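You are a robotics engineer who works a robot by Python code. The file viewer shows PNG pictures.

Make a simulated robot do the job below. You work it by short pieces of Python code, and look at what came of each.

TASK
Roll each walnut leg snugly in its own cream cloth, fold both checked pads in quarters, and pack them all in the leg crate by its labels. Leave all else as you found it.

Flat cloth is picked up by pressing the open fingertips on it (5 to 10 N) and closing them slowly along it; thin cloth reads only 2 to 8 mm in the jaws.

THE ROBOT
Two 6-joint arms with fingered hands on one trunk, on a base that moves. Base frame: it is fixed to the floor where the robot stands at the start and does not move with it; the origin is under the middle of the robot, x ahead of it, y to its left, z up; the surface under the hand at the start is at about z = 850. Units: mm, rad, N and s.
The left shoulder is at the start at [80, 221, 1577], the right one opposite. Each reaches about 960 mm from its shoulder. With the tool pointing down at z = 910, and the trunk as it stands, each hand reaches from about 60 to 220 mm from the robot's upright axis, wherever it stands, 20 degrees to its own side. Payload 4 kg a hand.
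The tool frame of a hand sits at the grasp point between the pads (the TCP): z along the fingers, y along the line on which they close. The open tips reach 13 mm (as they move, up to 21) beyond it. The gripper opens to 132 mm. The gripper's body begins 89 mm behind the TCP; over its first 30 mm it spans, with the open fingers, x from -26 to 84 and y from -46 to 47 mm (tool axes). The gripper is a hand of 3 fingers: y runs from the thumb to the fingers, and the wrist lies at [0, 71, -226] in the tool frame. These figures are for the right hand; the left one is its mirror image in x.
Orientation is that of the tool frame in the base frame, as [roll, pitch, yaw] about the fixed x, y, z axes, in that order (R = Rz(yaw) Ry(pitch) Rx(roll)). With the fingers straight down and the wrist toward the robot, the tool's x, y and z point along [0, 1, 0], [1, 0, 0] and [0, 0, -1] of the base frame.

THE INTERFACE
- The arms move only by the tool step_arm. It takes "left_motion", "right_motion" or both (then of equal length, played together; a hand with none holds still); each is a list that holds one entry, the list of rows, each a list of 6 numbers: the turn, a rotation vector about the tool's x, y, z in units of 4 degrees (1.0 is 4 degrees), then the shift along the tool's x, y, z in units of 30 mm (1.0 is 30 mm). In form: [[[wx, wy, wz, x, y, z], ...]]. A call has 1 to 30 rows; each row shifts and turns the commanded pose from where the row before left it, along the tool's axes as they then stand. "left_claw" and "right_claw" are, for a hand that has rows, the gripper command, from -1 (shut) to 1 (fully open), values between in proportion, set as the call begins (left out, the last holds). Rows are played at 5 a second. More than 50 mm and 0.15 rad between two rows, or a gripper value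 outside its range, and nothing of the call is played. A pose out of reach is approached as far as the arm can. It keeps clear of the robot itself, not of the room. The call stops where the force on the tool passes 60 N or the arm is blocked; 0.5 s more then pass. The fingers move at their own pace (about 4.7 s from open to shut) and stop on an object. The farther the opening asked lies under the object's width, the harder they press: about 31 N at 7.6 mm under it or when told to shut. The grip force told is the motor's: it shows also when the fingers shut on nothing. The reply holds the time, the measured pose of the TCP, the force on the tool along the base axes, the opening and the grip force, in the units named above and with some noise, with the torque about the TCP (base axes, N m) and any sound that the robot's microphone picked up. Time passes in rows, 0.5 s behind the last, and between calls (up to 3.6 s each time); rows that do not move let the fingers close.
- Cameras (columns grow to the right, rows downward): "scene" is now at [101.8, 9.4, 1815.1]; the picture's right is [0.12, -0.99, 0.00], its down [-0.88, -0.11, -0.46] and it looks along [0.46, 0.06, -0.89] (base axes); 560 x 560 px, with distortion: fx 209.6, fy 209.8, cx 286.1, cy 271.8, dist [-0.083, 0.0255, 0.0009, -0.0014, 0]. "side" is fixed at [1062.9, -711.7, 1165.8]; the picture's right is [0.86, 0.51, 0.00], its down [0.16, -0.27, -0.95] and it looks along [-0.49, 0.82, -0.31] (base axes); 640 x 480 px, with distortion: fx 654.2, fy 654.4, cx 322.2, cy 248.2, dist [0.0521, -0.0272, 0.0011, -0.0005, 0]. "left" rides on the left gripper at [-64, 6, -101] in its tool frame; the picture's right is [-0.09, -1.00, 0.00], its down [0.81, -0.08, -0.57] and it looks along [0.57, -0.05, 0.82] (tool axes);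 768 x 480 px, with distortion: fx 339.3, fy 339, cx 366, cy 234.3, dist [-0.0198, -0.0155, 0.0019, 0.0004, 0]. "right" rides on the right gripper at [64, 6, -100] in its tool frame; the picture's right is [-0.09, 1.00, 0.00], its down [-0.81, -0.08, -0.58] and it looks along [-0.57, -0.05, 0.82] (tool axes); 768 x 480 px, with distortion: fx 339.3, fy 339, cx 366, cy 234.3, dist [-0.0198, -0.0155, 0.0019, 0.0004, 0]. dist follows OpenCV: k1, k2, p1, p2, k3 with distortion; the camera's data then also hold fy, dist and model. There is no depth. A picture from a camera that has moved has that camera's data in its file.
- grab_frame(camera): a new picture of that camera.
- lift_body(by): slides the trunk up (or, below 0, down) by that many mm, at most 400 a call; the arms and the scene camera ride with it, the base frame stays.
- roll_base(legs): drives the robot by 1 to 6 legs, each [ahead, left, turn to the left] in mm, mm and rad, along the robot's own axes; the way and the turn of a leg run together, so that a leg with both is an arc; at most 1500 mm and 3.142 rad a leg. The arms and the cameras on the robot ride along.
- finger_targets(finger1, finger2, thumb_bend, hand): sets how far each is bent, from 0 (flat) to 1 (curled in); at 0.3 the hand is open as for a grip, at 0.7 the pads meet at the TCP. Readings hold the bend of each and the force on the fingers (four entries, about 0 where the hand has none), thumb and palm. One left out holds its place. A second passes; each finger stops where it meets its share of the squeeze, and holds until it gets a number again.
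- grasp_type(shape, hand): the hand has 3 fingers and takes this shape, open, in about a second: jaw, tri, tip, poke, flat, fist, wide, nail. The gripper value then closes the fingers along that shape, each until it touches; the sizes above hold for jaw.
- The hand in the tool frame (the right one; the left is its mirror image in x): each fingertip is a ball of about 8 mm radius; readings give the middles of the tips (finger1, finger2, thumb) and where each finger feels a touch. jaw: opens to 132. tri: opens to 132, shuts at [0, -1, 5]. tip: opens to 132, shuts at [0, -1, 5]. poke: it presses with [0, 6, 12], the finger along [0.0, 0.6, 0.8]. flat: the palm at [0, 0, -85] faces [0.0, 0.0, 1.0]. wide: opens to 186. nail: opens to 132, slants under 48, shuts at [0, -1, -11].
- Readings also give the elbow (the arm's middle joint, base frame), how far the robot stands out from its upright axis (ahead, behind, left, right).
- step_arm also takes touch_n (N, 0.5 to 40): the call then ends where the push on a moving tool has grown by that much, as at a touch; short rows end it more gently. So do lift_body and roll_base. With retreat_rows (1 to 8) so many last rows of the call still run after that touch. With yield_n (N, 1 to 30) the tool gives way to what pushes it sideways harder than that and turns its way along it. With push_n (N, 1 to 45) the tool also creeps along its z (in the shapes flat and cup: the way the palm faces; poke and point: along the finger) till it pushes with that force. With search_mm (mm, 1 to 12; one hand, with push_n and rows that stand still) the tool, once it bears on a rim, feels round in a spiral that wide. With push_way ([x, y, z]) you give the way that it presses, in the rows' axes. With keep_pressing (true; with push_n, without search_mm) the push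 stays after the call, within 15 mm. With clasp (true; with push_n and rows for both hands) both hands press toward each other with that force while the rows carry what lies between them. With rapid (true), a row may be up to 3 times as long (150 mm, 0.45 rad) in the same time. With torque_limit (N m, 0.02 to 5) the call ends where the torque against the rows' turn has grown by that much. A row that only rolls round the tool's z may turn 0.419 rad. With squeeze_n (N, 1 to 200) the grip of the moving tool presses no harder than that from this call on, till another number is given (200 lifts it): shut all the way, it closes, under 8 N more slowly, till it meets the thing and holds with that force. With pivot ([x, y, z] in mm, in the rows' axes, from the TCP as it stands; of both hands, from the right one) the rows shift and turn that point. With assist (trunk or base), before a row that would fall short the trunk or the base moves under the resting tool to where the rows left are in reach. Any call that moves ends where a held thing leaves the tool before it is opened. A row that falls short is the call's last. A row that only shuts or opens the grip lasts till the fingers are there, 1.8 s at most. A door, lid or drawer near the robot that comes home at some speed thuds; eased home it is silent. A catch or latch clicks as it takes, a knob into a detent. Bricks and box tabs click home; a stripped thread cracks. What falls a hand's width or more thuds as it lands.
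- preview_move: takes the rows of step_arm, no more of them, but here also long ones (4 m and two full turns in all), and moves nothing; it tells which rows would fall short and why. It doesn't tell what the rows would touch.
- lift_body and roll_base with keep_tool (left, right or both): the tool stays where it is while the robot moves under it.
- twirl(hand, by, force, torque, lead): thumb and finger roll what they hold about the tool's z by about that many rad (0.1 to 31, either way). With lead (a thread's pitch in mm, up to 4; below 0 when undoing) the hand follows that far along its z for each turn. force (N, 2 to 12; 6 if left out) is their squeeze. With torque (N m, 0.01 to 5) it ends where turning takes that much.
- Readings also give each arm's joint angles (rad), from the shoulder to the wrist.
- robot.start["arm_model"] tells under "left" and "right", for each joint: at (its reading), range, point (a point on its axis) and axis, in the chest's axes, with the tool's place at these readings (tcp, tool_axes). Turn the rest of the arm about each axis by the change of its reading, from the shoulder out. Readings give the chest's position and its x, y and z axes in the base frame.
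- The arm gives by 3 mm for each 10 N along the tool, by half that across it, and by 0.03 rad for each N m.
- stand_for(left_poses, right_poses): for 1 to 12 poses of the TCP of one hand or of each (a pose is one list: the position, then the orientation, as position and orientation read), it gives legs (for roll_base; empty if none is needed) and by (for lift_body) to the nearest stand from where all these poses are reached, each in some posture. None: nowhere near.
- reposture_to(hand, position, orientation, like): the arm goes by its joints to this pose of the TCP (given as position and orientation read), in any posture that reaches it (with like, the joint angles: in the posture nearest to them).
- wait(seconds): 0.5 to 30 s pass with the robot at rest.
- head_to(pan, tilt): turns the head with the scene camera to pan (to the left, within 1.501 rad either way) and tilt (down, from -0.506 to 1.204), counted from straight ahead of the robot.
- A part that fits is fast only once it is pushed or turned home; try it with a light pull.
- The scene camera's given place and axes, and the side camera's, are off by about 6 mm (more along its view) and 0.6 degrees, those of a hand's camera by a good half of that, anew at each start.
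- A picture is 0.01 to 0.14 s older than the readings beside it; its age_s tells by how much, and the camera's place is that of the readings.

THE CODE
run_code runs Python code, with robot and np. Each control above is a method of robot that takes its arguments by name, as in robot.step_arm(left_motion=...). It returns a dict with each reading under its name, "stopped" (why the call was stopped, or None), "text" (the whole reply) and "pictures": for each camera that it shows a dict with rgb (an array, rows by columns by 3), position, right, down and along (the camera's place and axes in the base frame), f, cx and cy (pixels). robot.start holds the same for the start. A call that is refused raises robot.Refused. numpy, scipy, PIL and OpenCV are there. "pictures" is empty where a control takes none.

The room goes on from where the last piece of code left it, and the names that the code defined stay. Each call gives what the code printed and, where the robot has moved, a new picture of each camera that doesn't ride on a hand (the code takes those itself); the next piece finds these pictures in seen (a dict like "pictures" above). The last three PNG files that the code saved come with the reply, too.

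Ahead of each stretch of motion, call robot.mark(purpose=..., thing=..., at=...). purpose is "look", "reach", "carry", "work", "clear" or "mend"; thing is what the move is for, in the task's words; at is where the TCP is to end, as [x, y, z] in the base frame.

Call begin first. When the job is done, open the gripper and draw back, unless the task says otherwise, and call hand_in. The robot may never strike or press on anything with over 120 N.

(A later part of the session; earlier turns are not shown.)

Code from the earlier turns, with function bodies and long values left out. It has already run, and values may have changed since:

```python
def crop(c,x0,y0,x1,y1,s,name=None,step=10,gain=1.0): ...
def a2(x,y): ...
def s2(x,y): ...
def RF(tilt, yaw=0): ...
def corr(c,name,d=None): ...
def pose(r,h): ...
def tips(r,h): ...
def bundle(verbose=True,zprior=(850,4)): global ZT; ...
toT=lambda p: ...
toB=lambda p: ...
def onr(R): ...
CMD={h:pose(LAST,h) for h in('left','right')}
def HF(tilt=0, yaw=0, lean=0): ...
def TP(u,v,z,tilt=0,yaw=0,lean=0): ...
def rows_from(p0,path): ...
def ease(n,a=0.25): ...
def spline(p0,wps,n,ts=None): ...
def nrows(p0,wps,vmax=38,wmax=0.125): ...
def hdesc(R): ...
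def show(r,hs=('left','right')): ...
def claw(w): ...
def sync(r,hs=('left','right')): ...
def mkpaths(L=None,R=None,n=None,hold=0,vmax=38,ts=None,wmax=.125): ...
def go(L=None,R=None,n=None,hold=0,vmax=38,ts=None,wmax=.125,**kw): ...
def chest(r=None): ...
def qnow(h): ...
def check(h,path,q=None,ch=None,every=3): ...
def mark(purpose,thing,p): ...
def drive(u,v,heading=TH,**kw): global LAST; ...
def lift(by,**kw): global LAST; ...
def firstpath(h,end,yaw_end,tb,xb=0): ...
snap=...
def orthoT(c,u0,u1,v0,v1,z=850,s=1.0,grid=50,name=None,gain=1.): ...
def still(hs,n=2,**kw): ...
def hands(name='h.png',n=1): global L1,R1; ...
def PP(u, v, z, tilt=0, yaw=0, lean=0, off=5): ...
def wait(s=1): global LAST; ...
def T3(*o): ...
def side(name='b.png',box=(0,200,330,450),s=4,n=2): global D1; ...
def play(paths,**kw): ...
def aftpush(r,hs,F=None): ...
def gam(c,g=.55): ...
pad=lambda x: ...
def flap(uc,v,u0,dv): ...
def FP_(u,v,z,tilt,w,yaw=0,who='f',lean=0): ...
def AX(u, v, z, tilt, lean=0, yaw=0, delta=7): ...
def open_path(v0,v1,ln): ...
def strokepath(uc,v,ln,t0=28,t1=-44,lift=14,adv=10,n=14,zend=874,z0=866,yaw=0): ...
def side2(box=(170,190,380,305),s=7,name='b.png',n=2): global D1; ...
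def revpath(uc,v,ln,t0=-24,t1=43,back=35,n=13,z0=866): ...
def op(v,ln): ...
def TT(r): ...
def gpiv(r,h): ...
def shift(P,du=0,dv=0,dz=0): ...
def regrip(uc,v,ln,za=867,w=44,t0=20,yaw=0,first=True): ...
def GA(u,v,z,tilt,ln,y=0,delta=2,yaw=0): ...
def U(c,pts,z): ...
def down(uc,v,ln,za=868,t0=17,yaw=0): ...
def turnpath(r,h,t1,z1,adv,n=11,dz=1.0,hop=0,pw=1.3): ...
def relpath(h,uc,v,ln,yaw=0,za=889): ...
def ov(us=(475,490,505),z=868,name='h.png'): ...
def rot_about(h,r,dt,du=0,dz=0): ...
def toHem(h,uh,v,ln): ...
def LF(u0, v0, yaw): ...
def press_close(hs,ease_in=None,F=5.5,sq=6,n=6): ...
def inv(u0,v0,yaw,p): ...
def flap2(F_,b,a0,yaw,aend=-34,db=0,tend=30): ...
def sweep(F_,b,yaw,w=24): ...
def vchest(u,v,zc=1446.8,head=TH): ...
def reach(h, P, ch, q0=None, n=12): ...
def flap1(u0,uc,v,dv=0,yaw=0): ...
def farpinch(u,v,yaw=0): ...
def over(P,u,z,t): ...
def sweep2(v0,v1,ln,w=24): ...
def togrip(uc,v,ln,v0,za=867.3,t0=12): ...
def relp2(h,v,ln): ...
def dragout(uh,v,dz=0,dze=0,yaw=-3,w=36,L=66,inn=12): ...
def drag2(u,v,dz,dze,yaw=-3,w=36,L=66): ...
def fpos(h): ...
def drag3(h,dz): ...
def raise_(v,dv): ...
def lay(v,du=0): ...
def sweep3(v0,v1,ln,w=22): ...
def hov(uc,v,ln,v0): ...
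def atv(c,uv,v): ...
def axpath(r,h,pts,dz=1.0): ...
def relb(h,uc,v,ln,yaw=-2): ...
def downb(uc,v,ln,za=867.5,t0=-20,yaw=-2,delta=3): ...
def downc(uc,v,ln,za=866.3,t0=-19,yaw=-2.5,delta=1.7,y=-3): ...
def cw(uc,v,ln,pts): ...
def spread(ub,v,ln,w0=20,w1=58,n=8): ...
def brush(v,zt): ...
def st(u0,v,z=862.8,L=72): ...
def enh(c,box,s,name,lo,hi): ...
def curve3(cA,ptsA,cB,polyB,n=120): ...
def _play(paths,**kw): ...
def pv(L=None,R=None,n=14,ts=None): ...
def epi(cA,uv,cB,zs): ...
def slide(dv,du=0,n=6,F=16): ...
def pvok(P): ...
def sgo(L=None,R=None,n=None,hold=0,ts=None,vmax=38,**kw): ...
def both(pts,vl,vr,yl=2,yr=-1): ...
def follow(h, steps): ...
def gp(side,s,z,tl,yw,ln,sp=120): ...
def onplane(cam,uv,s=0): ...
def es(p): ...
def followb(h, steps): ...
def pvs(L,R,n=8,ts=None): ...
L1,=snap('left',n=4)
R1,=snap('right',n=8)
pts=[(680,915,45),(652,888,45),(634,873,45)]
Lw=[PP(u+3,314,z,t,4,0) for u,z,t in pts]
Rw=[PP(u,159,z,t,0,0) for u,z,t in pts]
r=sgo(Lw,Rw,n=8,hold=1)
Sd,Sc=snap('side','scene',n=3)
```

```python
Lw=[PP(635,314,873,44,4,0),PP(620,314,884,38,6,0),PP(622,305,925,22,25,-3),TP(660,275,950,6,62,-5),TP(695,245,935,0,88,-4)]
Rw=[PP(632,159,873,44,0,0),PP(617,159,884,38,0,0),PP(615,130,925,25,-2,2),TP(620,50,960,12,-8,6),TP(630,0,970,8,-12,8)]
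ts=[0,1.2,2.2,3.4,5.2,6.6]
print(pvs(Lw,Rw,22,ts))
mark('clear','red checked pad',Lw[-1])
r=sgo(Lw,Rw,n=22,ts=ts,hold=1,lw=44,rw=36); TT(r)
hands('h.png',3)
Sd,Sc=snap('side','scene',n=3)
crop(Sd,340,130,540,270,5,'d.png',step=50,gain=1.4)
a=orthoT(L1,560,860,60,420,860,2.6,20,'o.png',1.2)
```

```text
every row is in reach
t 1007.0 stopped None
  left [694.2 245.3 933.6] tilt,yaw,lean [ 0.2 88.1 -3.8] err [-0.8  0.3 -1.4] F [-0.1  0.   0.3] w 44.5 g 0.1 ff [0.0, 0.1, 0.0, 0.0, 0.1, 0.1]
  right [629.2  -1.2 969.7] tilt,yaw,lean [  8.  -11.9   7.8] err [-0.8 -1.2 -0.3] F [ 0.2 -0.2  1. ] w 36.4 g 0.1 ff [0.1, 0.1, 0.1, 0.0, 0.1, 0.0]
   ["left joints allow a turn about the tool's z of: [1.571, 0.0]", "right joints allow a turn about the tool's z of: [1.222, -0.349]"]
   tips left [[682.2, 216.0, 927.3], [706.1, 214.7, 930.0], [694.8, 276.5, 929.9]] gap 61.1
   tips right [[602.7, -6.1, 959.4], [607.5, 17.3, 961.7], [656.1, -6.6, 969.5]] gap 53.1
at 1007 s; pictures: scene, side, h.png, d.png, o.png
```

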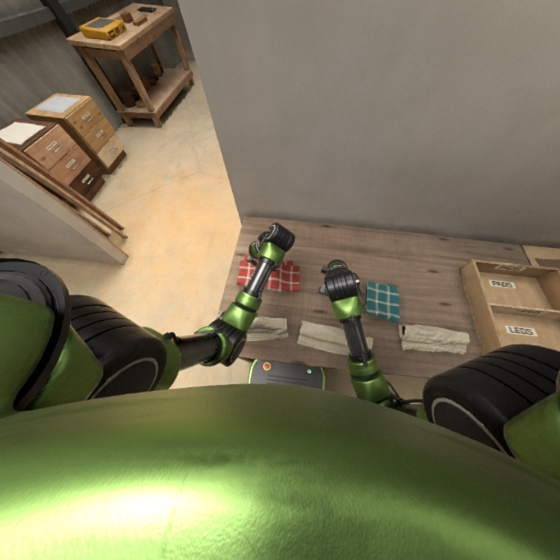

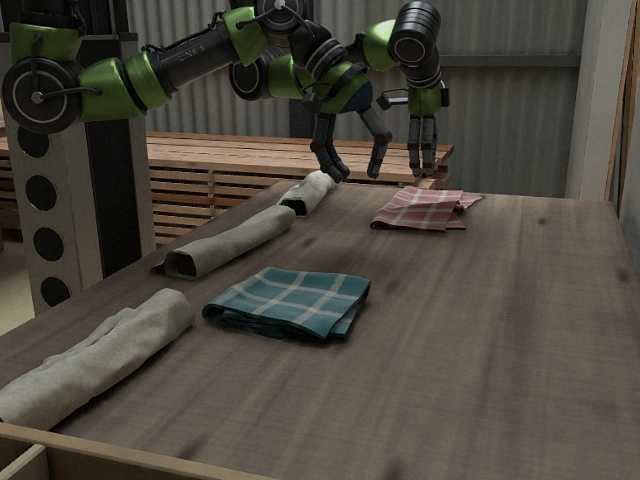

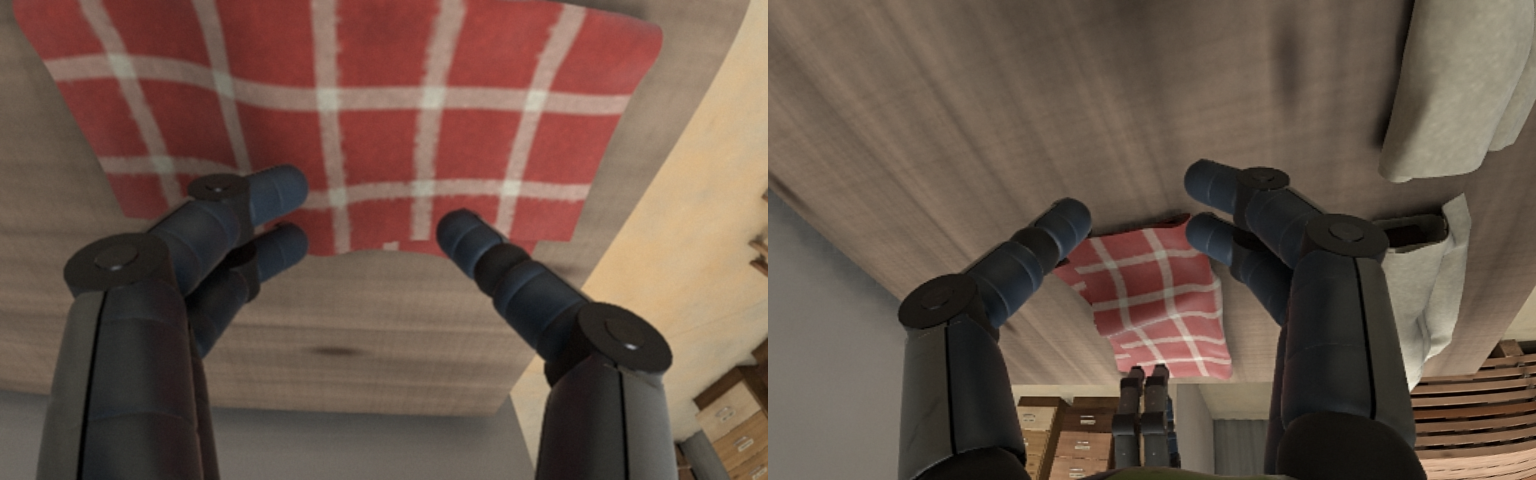

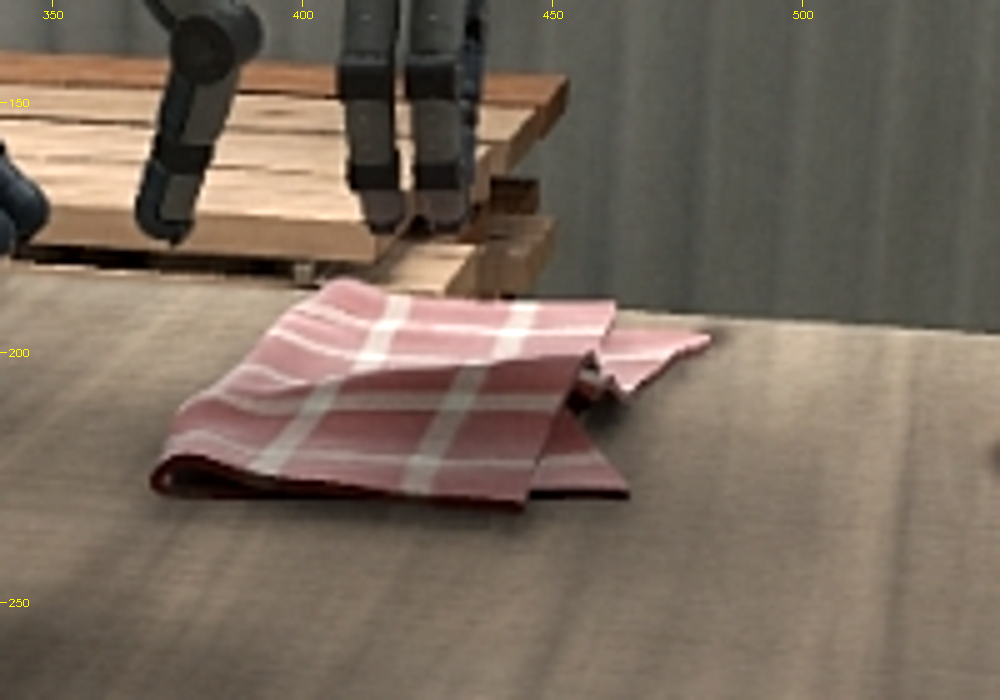

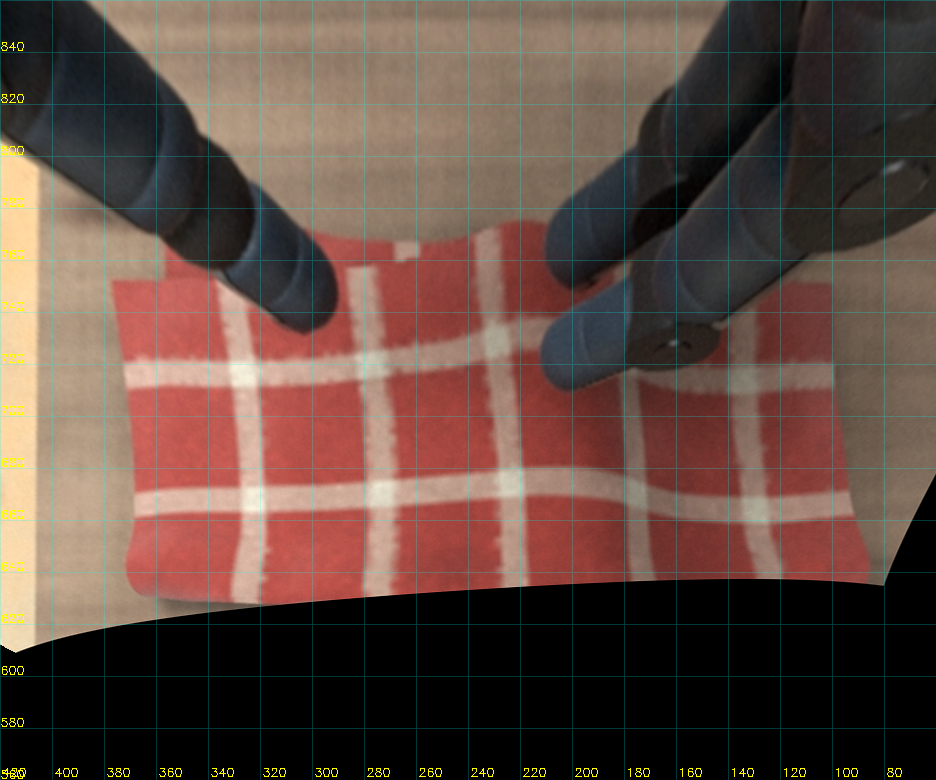

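```python
print('LEFT, right half, thumb leading (+v)')
for bu,bv,zc in[(196,-700,1454),(196,-700,1520),(150,-820,1500),(110,-950,1454)]:
    print(bu,bv,zc)
    dv=bv-104; du=bu-191
    followb('left',[(TP(695,224,1010,0,70,-10),191,104,zc),(TP(695+du,224+dv,1075,0,60,-15),bu,bv,zc),(TP(726,-985,1075,-10,80,-20),bu,bv,zc),(TP(726,-985,985,-20,85,-15),bu,bv,zc),(TP(726,-870,890,-28,86,-5),bu,bv,zc)])
print('LEFT, left half, thumb leading (+v)')
for bu,bv,zc in[(196,-700,1454),(196,-700,1520)]:
    dv=bv-104; du=bu-191
    followb('left',[(TP(695,224,1010,0,70,-10),191,104,zc),(TP(695+du,224+dv,1075,0,60,-15),bu,bv,zc),(TP(726,-870,1075,-10,80,-20),bu,bv,zc),(TP(726,-870,985,-20,85,-15),bu,bv,zc),(TP(726,-755,890,-20,86,-5),bu,bv,zc)])
print('RIGHT pinch here')
followb('right',[(TP(680,150,940,0,-50,5),191,104,1454),(TP(695,224,872,0,-88,0),191,104,1454),(TP(695,200,1010,0,-70,10),191,104,1454)])
```

```text
LEFT, right half, thumb leading (+v)
196 -700 1454
    ([-0.39, 0.12, 2.0, -0.75, -1.88, -1.79], 0.0)
    ([-0.37, 0.13, 2.19, -0.68, -1.86, -1.99], 0.0)
    ([-0.95, 0.81, 1.08, -0.66, -1.97, -0.93], 0.0)
    ([-0.89, 0.74, 0.97, -0.43, -1.78, -0.79], 0.0)
    ([-0.67, 0.49, 1.14, -0.22, -1.67, -0.98], 0.0)
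196 -700 1520
    ([-0.39, 0.06, 1.87, -0.72, -1.74, -1.65], 0.0)
    ([-0.37, 0.03, 2.09, -0.66, -1.71, -1.86], 0.0)
    ([-0.95, 0.78, 0.94, -0.62, -1.84, -0.83], 0.0)
    ([-0.89, 0.76, 0.74, -0.42, -1.59, -0.7], 0.0)
    ([-0.67, 0.53, 0.88, -0.22, -1.46, -0.93], 0.0)
150 -820 1500
    ([-0.39, 0.07, 1.91, -0.72, -1.78, -1.69], 0.0)
    ([-0.37, 0.06, 2.12, -0.66, -1.75, -1.9], 0.0)
    ([-0.77, 0.59, 1.34, -0.66, -1.9, -1.11], 0.0)
    ([-0.7, 0.54, 1.18, -0.44, -1.71, -0.97], 0.0)
    ([-0.43, 0.42, 1.11, -0.23, -1.52, -1.18], 0.0)
110 -950 1454
    ([-0.39, 0.12, 2.0, -0.75, -1.88, -1.79], 0.0)
    ([-0.37, 0.13, 2.19, -0.68, -1.86, -1.99], 0.0)
    ([-0.53, 0.51, 1.62, -0.66, -1.93, -1.41], 0.0)
    ([-0.46, 0.45, 1.47, -0.43, -1.79, -1.27], 0.0)
    ([-0.18, 0.4, 1.27, -0.22, -1.61, -1.47], 0.0)
LEFT, left half, thumb leading (+v)
    ([-0.39, 0.12, 2.0, -0.75, -1.88, -1.79], 0.0)
    ([-0.37, 0.13, 2.19, -0.68, -1.86, -1.99], 0.0)
    ([-0.83, 0.56, 1.54, -0.71, -2.01, -1.17], 0.071)
    ([-0.76, 0.47, 1.43, -0.46, -1.9, -1.0], 0.0)
    ([-0.54, 0.33, 1.38, -0.36, -1.79, -1.14], 0.0)
    ([-0.39, 0.06, 1.87, -0.72, -1.74, -1.65], 0.0)
    ([-0.37, 0.03, 2.09, -0.66, -1.71, -1.86], 0.0)
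    ([-0.83, 0.5, 1.44, -0.66, -1.94, -1.06], 0.0)
    ([-0.76, 0.44, 1.28, -0.44, -1.74, -0.92], 0.0)
    ([-0.54, 0.35, 1.17, -0.35, -1.61, -1.07], 0.0)
RIGHT pinch here
    ([-0.73, 0.25, 1.62, -0.71, -1.75, -1.69], 0.0)
    ([-0.78, 0.65, 0.79, -0.53, -1.91, -0.89], 0.0)
    ([-0.8, 0.43, 1.55, -0.79, -2.01, -1.41], 0.034)
at 1007 s; pictures: none, as the robot has not moved
```

```python
Lw=[TP(694,226,905,0,91,-1),TP(694,224,874,0,92,0)]
mark('reach','red checked pad',Lw[-1])
r=sgo(Lw,None,n=6,lw=58)
r=press_close(['left'],None,F=6.5,sq=14,n=11)
hands('h.png',2)
Sd,=snap('side',n=3)
crop(Sd,340,130,540,270,5,'d.png',step=50,gain=1.4)
```

```text
t 1008.6 stopped None
  left [693.7 225.  873.3] tilt,yaw,lean [ 0.  92.  -0.2] err [-0.3  1.  -0.7] F [ 0.1 -0.3  1.3] w 57.7 g 0.0 ff [0.0, 0.1, 0.0, 0.1, 0.1, 0.1]
   ["left joints allow a turn about the tool's z of: [1.745, 0.0]"]
t 1009.6 stopped None
  left [693.6 225.1 870.6] tilt,yaw,lean [-0.1 92.  -0.3] err [-0.4  1.1 -3.4] F [-0.1 -0.3  3.9] w 58.0 g 0.1 ff [0.0, 0.0, 0.0, 0.0, 0.1, 0.1]
   ['left_mean force: [0.27, -0.26, 2.3]', 'right_mean force: [0.45, -0.54, 0.97]', "left joints allow a turn about the tool's z of: [1.745, 0.0]"]
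t 1014.6 stopped None
  left [694.  224.8 869.2] tilt,yaw,lean [ 0.  92.  -0.3] err [ 0.4 -0.3  0.5] F [-0.2  0.8  6.1] w 12.5 g 14.0 ff [0.0, 0.0, 0.0, 0.0, 0.0, 0.1]
   ['left_mean force: [-0.12, 0.45, 5.75]', 'right_mean force: [0.43, -0.51, 1.02]', "left joints allow a turn about the tool's z of: [1.745, -0.175]"]
   tips left [[682.3, 214.5, 865.4], [706.1, 215.5, 865.3], [693.6, 240.2, 866.9]] gap 25.2
   tips right [[602.3, -5.6, 960.0], [607.1, 17.8, 962.3], [655.7, -6.1, 970.1]] gap 53.1
at 1015 s; pictures: scene, side, h.png, d.png
```

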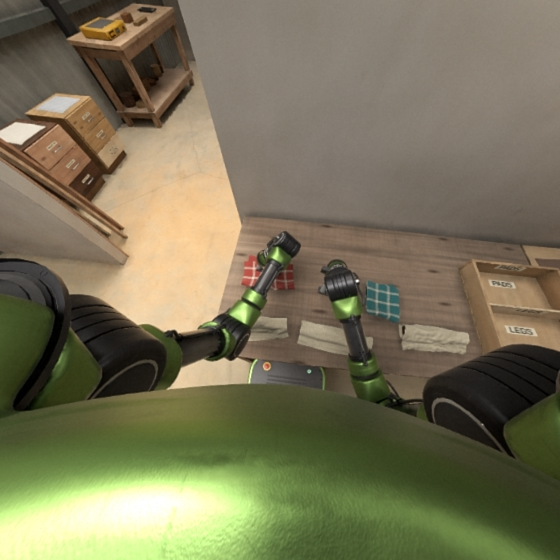

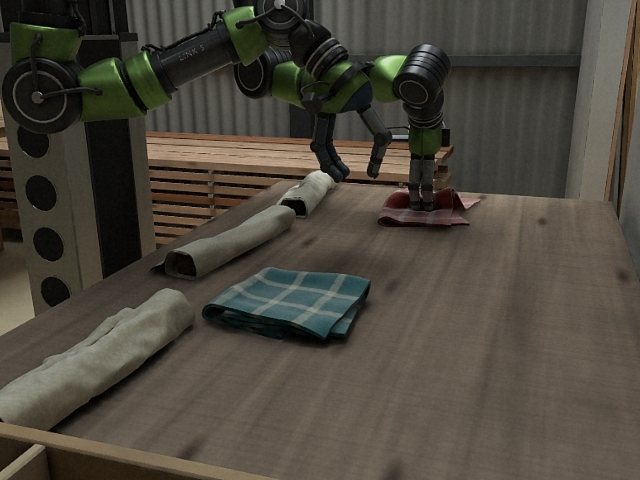

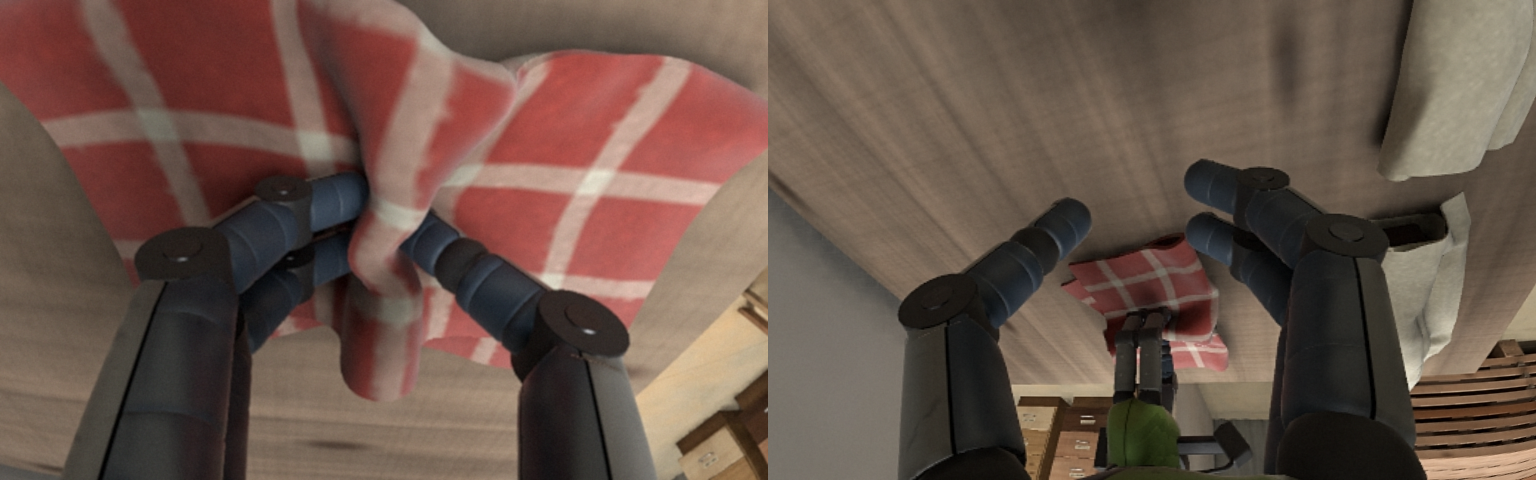

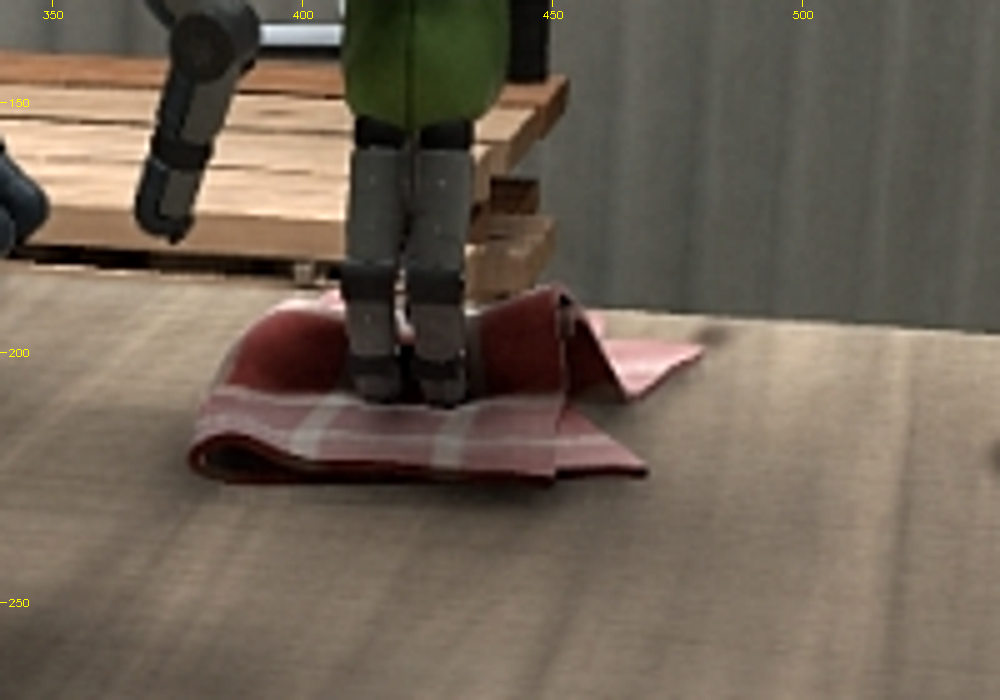

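```python
Lw=[TP(694,224,905,0,91,0),TP(694,226,995,0,82,-6),TP(690,240,1060,0,62,-8)]
mark('work','red checked pad',Lw[-1])
r=sgo(Lw,None,n=11,hold=1); TT(r)
hands('h.png',2)
Sd,=snap('side',n=4)
crop(Sd,350,60,510,220,6,'d.png',step=50,gain=1.5)
```

```text
PREVIEW: ['left hand would fall short: row 5 (row 5: joint 5 at its end (1 is at the shoulder); short by 14.0 mm and 0.017 rad; another posture of the arm reaches the last pose; with assist the robot looks for a place from which the rows are in reach)']
Traceback (most recent call last):
  File "code435", line 3, in <module>
    r=sgo(Lw,None,n=11,hold=1); TT(r)
  File "code287", line 9, in sgo
    if not pvok(P): raise RuntimeError('not in reach')
                    ^^^^^^^^^^^^^^^^^^^^^^^^^^^^^^^^^^
RuntimeError: not in reach
at 1015 s; pictures: scene, side
```

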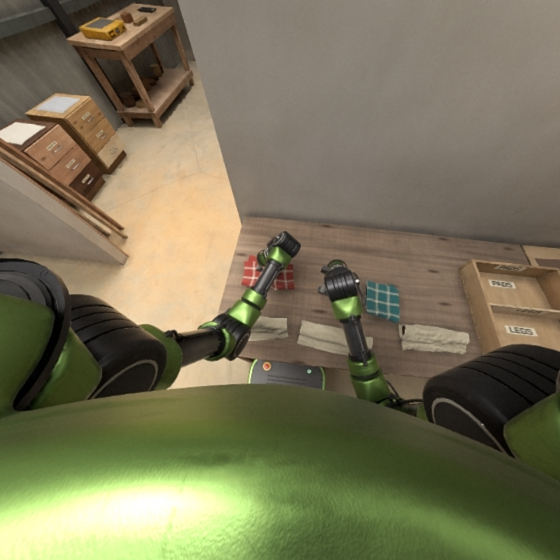

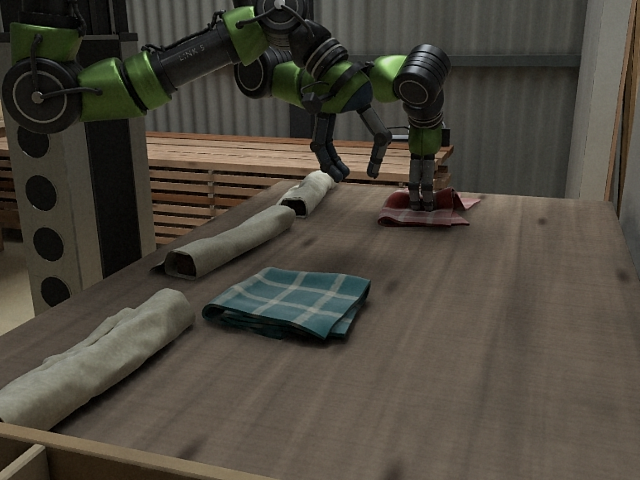

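```python
Lw=[TP(694,226,1000,0,84,-6),TP(690,240,1065,0,64,-8)]
mark('work','red checked pad',Lw[-1])
r=lift(60)
CMD['left']=(CMD['left'][0],HF(0,92,0))
r=sgo(Lw,None,n=9,hold=1); TT(r)
hands('h.png',2)
Sd,=snap('side',n=4)
crop(Sd,350,60,510,220,6,'d.png',step=50,gain=1.5)
```

```text
t 1015.9 stopped None
  left [693.  224.6 925.7] tilt,yaw,lean [ 0.  92.  -0.1] err [0. 0. 0.] F [ 0.2 -1.1 -0.6] w 11.7 g 13.8 ff [0.0, 0.0, 0.1, 0.1, 0.0, 0.0]
  right [ 629.3   -0.5 1029.2] tilt,yaw,lean [  8.  -11.9   7.8] err [0. 0. 0.] F [-0.  -0.5  0.9] w 36.4 g 0.1 ff [0.0, 0.1, 0.1, 0.1, 0.0, 0.0]
chest [167.7, 144.6, 1514.3]
t 1018.2 stopped None
  left [ 690.4  240.7 1065.6] tilt,yaw,lean [ 0.1 64.2 -7.8] err [0.4 0.7 0.6] F [ 0.  -0.7 -1.1] w 10.1 g 14.5 ff [0.0, 0.0, 0.1, 0.0, 0.1, 0.0]
   ["left joints allow a turn about the tool's z of: [1.047, -0.175]"]
   tips left [[676.3, 237.1, 1060.7], [698.2, 226.7, 1062.5], [697.8, 253.2, 1062.0]] gap 23.8
   tips right [[602.7, -5.3, 1019.3], [607.4, 18.1, 1021.6], [656.1, -5.8, 1029.4]] gap 53.1
at 1019 s; pictures: scene, side, h.png, d.png
```

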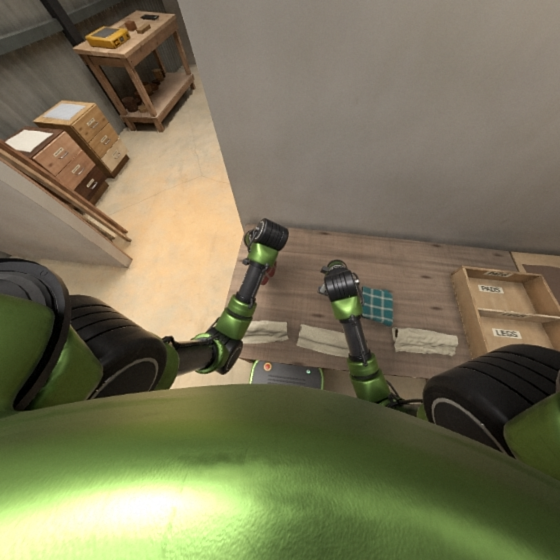

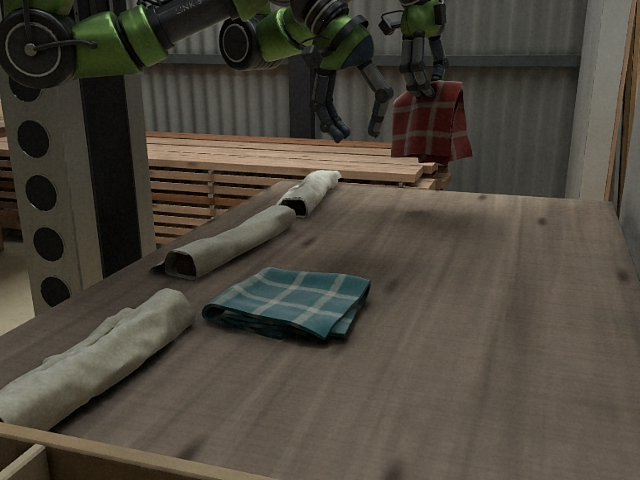

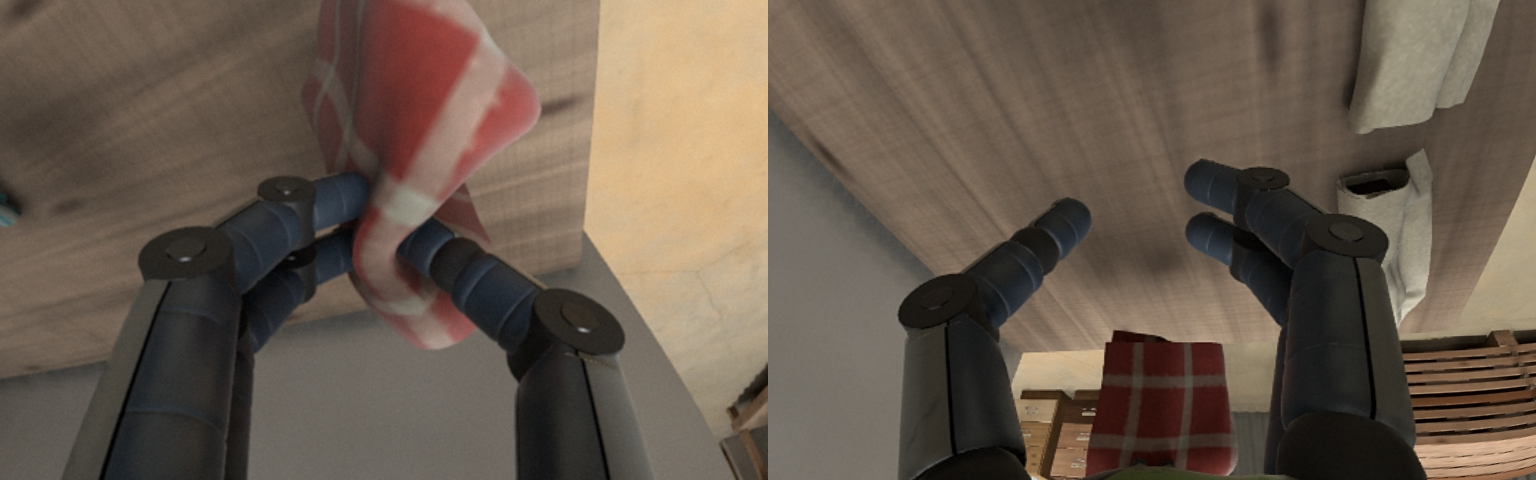

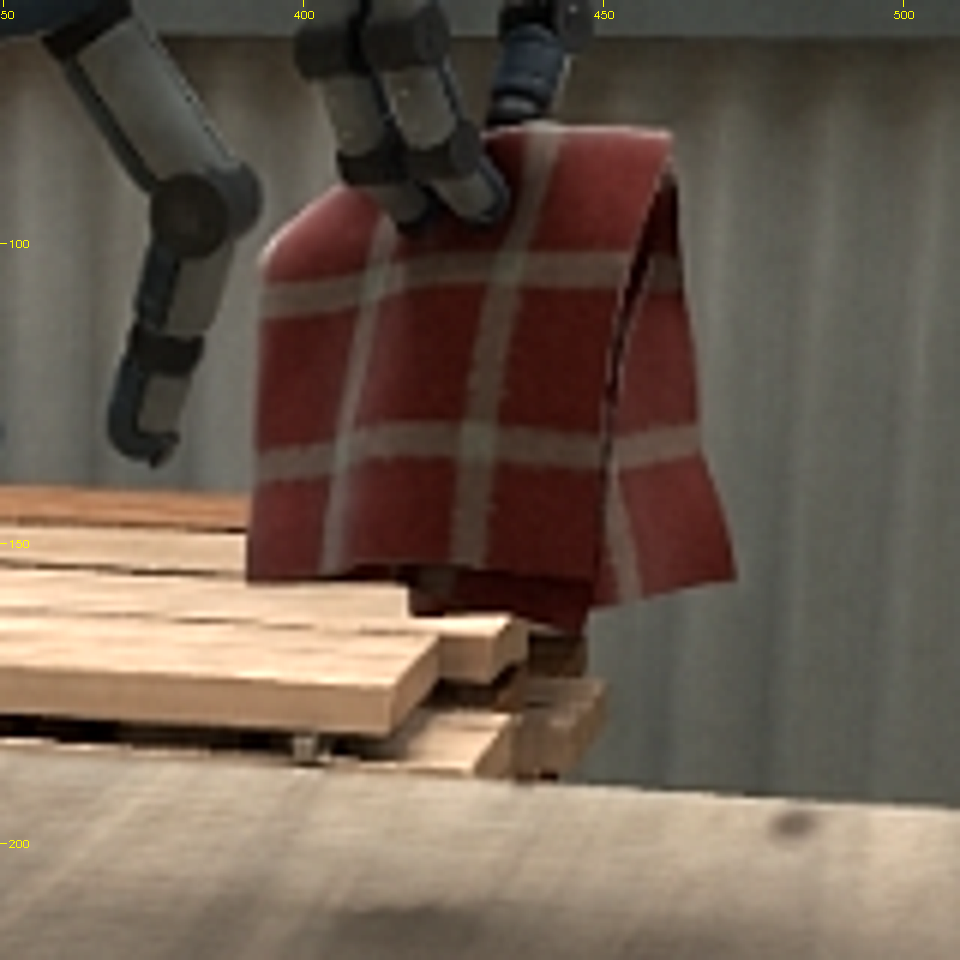

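```python
mark('reach','teal checked pad',toB([545,-250,915]))
r=drive(196,-185)
Rw=[TP(570,-268,965,22,-9,3),FP_(527,-246,892,32,42,-8,'f',0)]
print(pvs(None,Rw+[FP_(536,-247,860,32,42,-8,'f',0)],10))
r=sgo(None,Rw,n=8,hold=1,rw=42); TT(r)
hands('h.png',3)
Sd,=snap('side',n=4)
crop(Sd,150,20,450,360,3,'d.png',step=50,gain=1.5)
```

```text
base [ 203.53 -182.74] 0.229
t 1021.1 stopped None
  left [ 695.5  -41.6 1065.2] tilt,yaw,lean [ 0.  64.7 -7.9] err [0. 0. 0.] F [-0.1 -0.3 -0.9] w 9.9 g 14.3 ff [0.0, 0.1, 0.1, 0.0, 0.0, 0.0]
  right [ 636.4 -283.4 1029.9] tilt,yaw,lean [  8.  -11.3   7.7] err [0. 0. 0.] F [ 0.3 -0.7  1.2] w 36.4 g 0.1 ff [0.0, 0.0, 0.1, 0.1, 0.0, 0.0]
every row is in reach
t 1023.7 stopped None
  right [ 548.9 -251.6  911.2] tilt,yaw,lean [31.9 -8.1  0.3] err [-0.1 -2.5  0. ] F [ 0.1 -1.5  2.1] w 41.1 g 0.0 ff [0.0, 0.0, 0.1, 0.0, 0.0, 0.0]
   ["right joints allow a turn about the tool's z of: [1.745, -0.873]"]
   tips left [[681.4, -48.9, 1060.7], [703.3, -59.0, 1062.5], [702.7, -32.5, 1062.0]] gap 23.8
   tips right [[526.0, -259.9, 889.9], [529.4, -236.9, 891.1], [576.4, -255.8, 924.1]] gap 59.5
at 1024 s; pictures: scene, side, h.png, d.png
```

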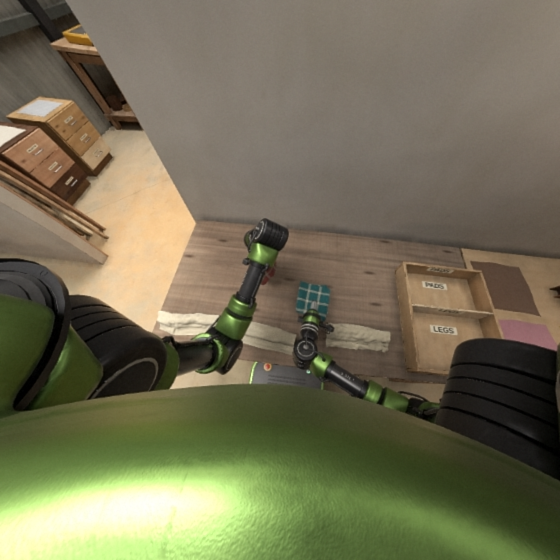

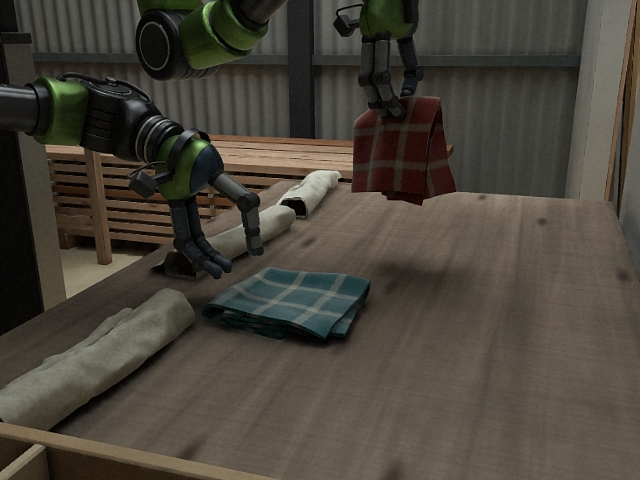

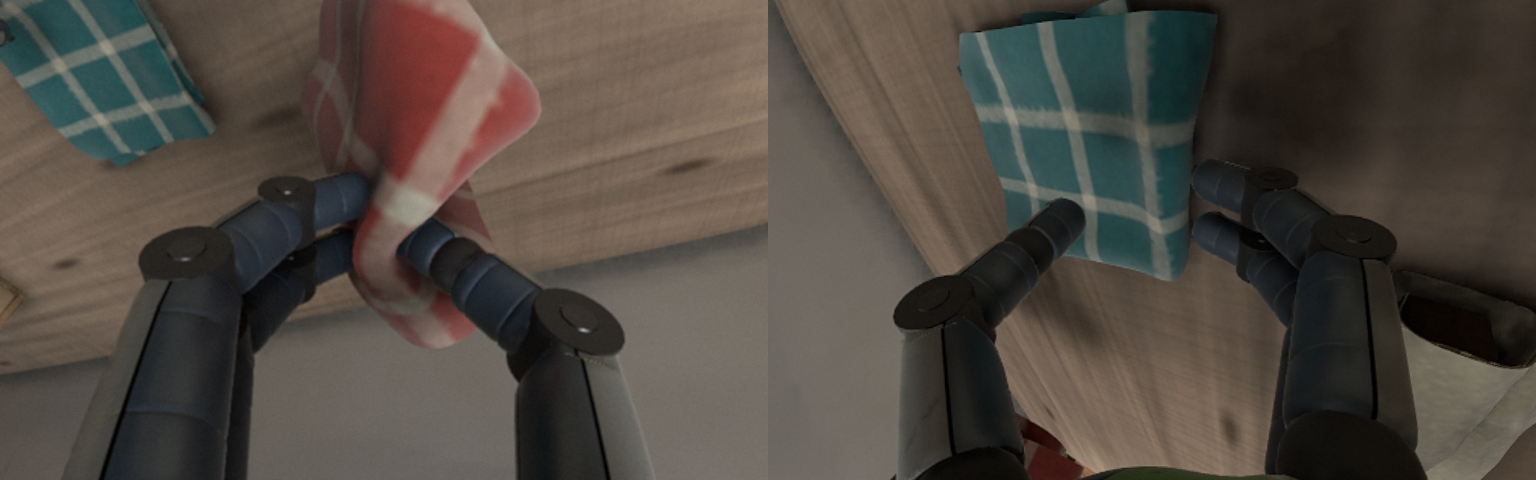

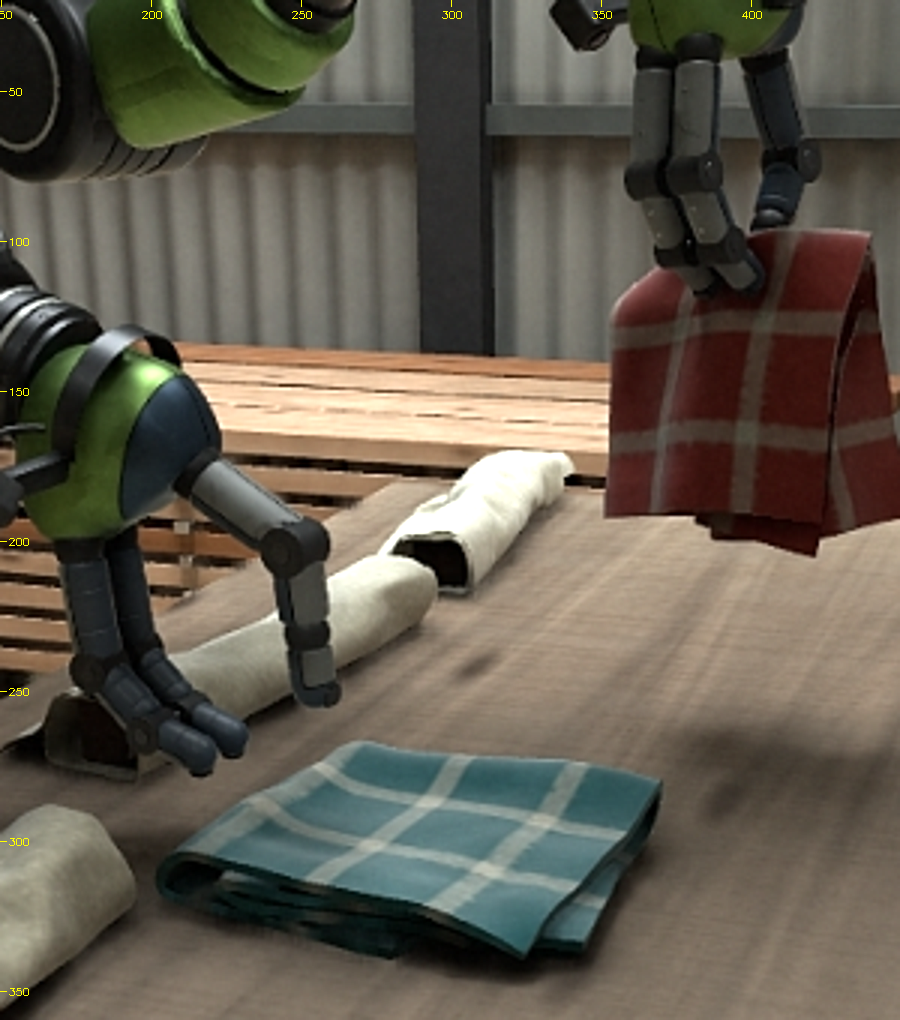

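```python
print(U(R1,[(1215-768,15),(1198-768,110),(1191-768,190),(1186-768,262)],861))
print('stripe x on top',T3((R1,(1141-768,135)),(Sd,(237,289))),T3((R1,(1152-768,222)),(Sd,(259,277))))
print('x2',T3((R1,(1074-768,125)),(Sd,(272,302))),T3((R1,(1088-768,205)),(Sd,(294,287))))
```

```text
[[531.8, -311.2, 861.0], [543.0, -277.6, 861.0], [551.9, -238.8, 861.0], [561.9, -191.3, 861.0]]
stripe x on top (array([ 561.4, -274.4,  878.2]), array([1.5, 1.5])) (array([ 568.3, -227.5,  876.2]), array([0.4, 0.4]))
x2 (array([ 607.2, -278.8,  869.4]), array([1.8, 1.8])) (array([ 615.7, -230.6,  870.1]), array([1.1, 1.1]))
at 1024 s; pictures: none, as the robot has not moved
```

```python
Rw=[FP_(532,-243,870,28,40,-11,'f',0),FP_(540,-245,861,27,40,-11,'f',0)]
mark('reach','teal checked pad',Rw[-1])
r=sgo(None,Rw,n=5,hold=1,rw=40); TT(r)
p0=CMD['right']
path=[shift(p0,3*k,0,-6*k) for k in(0,.15,.4,.65,.9,1,1,1)]
r=play({'right':path},rw=0,squeeze_n=14); TT(r)
hands('h.png',3)
Sd,=snap('side',n=4)
crop(Sd,170,210,400,360,4.5,'d.png',step=50,gain=1.6)
```

```text
t 1025.3 stopped None
  right [ 562.9 -250.9  877.1] tilt,yaw,lean [ 27.1 -11.1  -0.1] err [ 0.5 -1.5 -0.6] F [ 0.3 -1.   1.9] w 39.5 g 0.1 ff [0.1, 0.0, 0.0, 0.0, 0.1, 0.0]
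   ["right joints allow a turn about the tool's z of: [5.061, -0.873]"]
   tips left [[681.4, -48.8, 1060.8], [703.3, -58.9, 1062.6], [702.7, -32.4, 1062.1]] gap 23.8
   tips right [[538.3, -258.0, 859.2], [543.6, -235.4, 859.4], [589.1, -256.0, 886.7]] gap 56.2
t 1028.9 stopped None
  right [ 565.2 -251.6  872.1] tilt,yaw,lean [ 27.2 -11.1  -0.1] err [-0.2 -2.3  0.4] F [-0.5 -1.6  4.9] w 0.0 g 13.9 ff [0.0, 0.0, 0.0, 0.0, 0.0, 0.0]
   ['left_mean force: [0.25, -0.42, -1.2]', 'right_mean force: [-0.09, -1.75, 4.76]', "right joints allow a turn about the tool's z of: [4.887, -0.873]"]
   tips left [[681.4, -48.9, 1060.7], [703.3, -59.0, 1062.5], [702.7, -32.5, 1062.0]] gap 23.8
   tips right [[561.3, -263.1, 864.5], [565.1, -239.0, 863.8], [580.9, -255.5, 874.6]] gap 21.1
at 1029 s; pictures: scene, side, h.png, d.png
```

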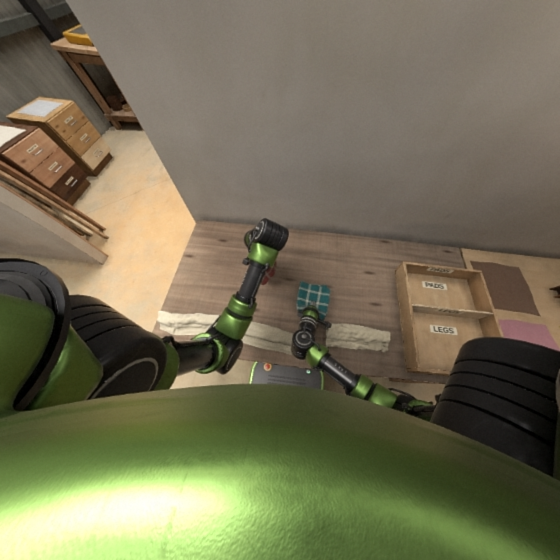

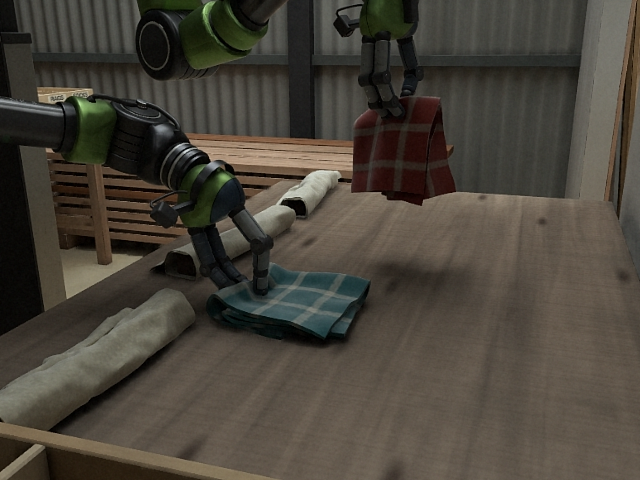

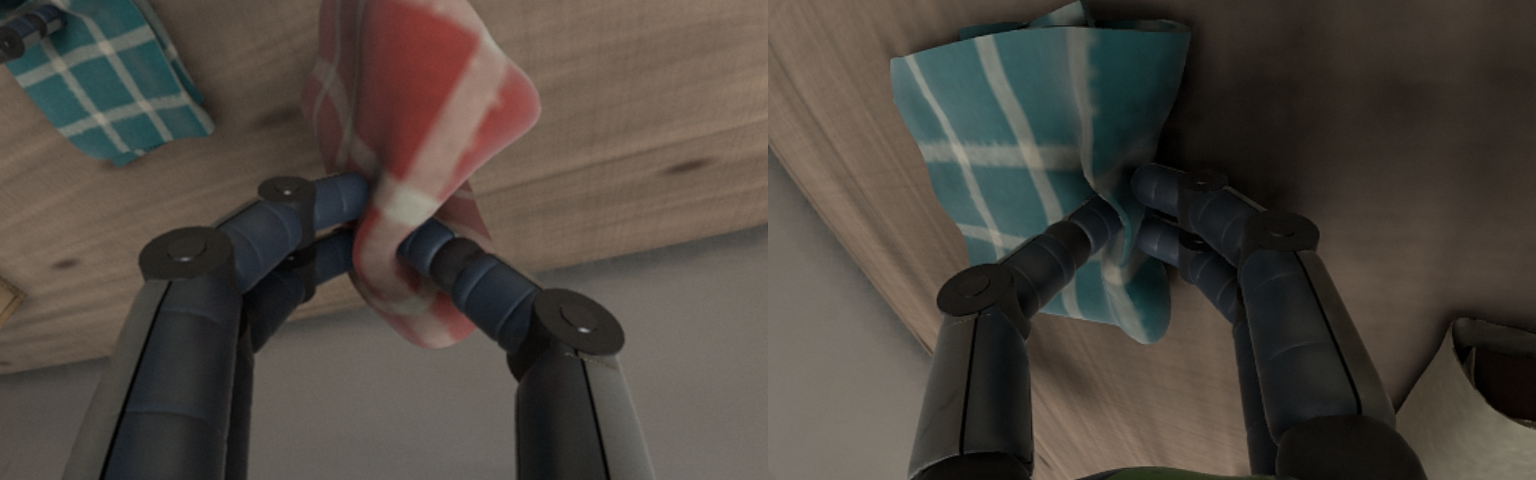

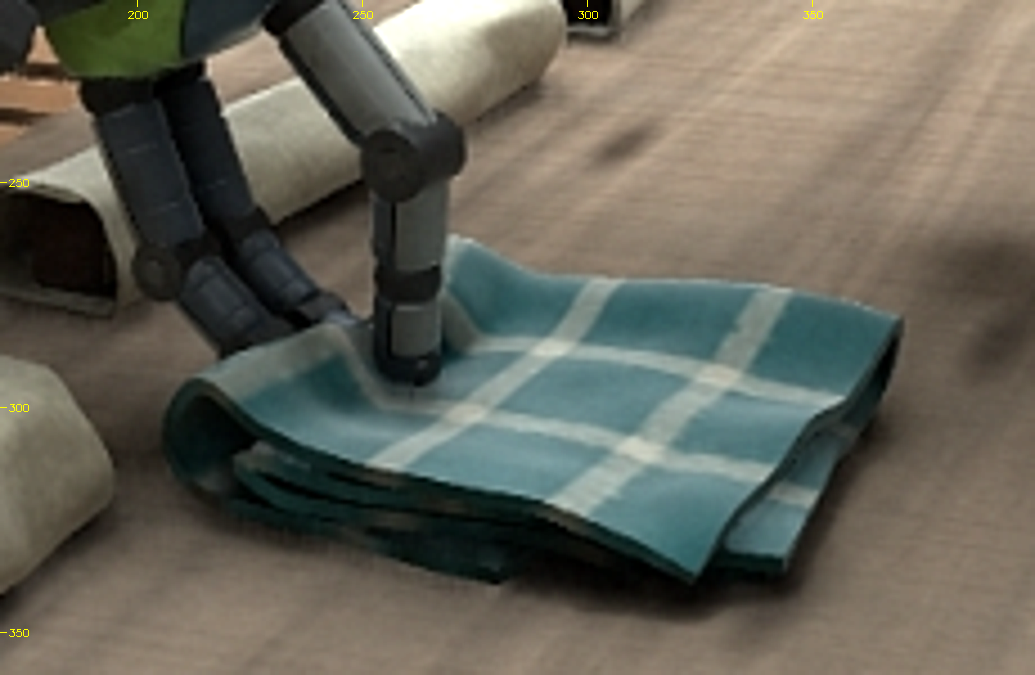

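```python
Rw=[PP(576,-254,905,24,-11,0),PP(610,-260,960,14,-11,0),PP(660,-275,1015,2,-11,0),PP(680,-290,1060,0,-14,0)]
mark('carry','teal checked pad',Rw[-1])
r=sgo(None,Rw,n=12,hold=1); TT(r)
hands('h.png',3)
Sd,=snap('side',n=6)
crop(gam(Sd,.7),250,50,470,270,4.5,'d.png',step=20,gain=1.1)
```

```text
t 1031.9 stopped None
  right [ 679.9 -292.  1064.6] tilt,yaw,lean [  0. -14.  -0.] err [-0.1 -2.  -0.4] F [ 1.  -0.7  0.5] w 0.0 g 14.0 ff [0.1, 0.0, 0.0, 0.0, 0.0, 0.0]
   ["right joints allow a turn about the tool's z of: [0.873, -0.349]"]
   tips left [[681.3, -48.5, 1060.7], [703.3, -58.7, 1062.5], [702.7, -32.2, 1062.0]] gap 23.8
   tips right [[670.4, -302.0, 1057.2], [675.5, -279.5, 1057.6], [691.8, -294.2, 1061.3]] gap 19.1
at 1033 s; pictures: scene, side, h.png, d.png
```

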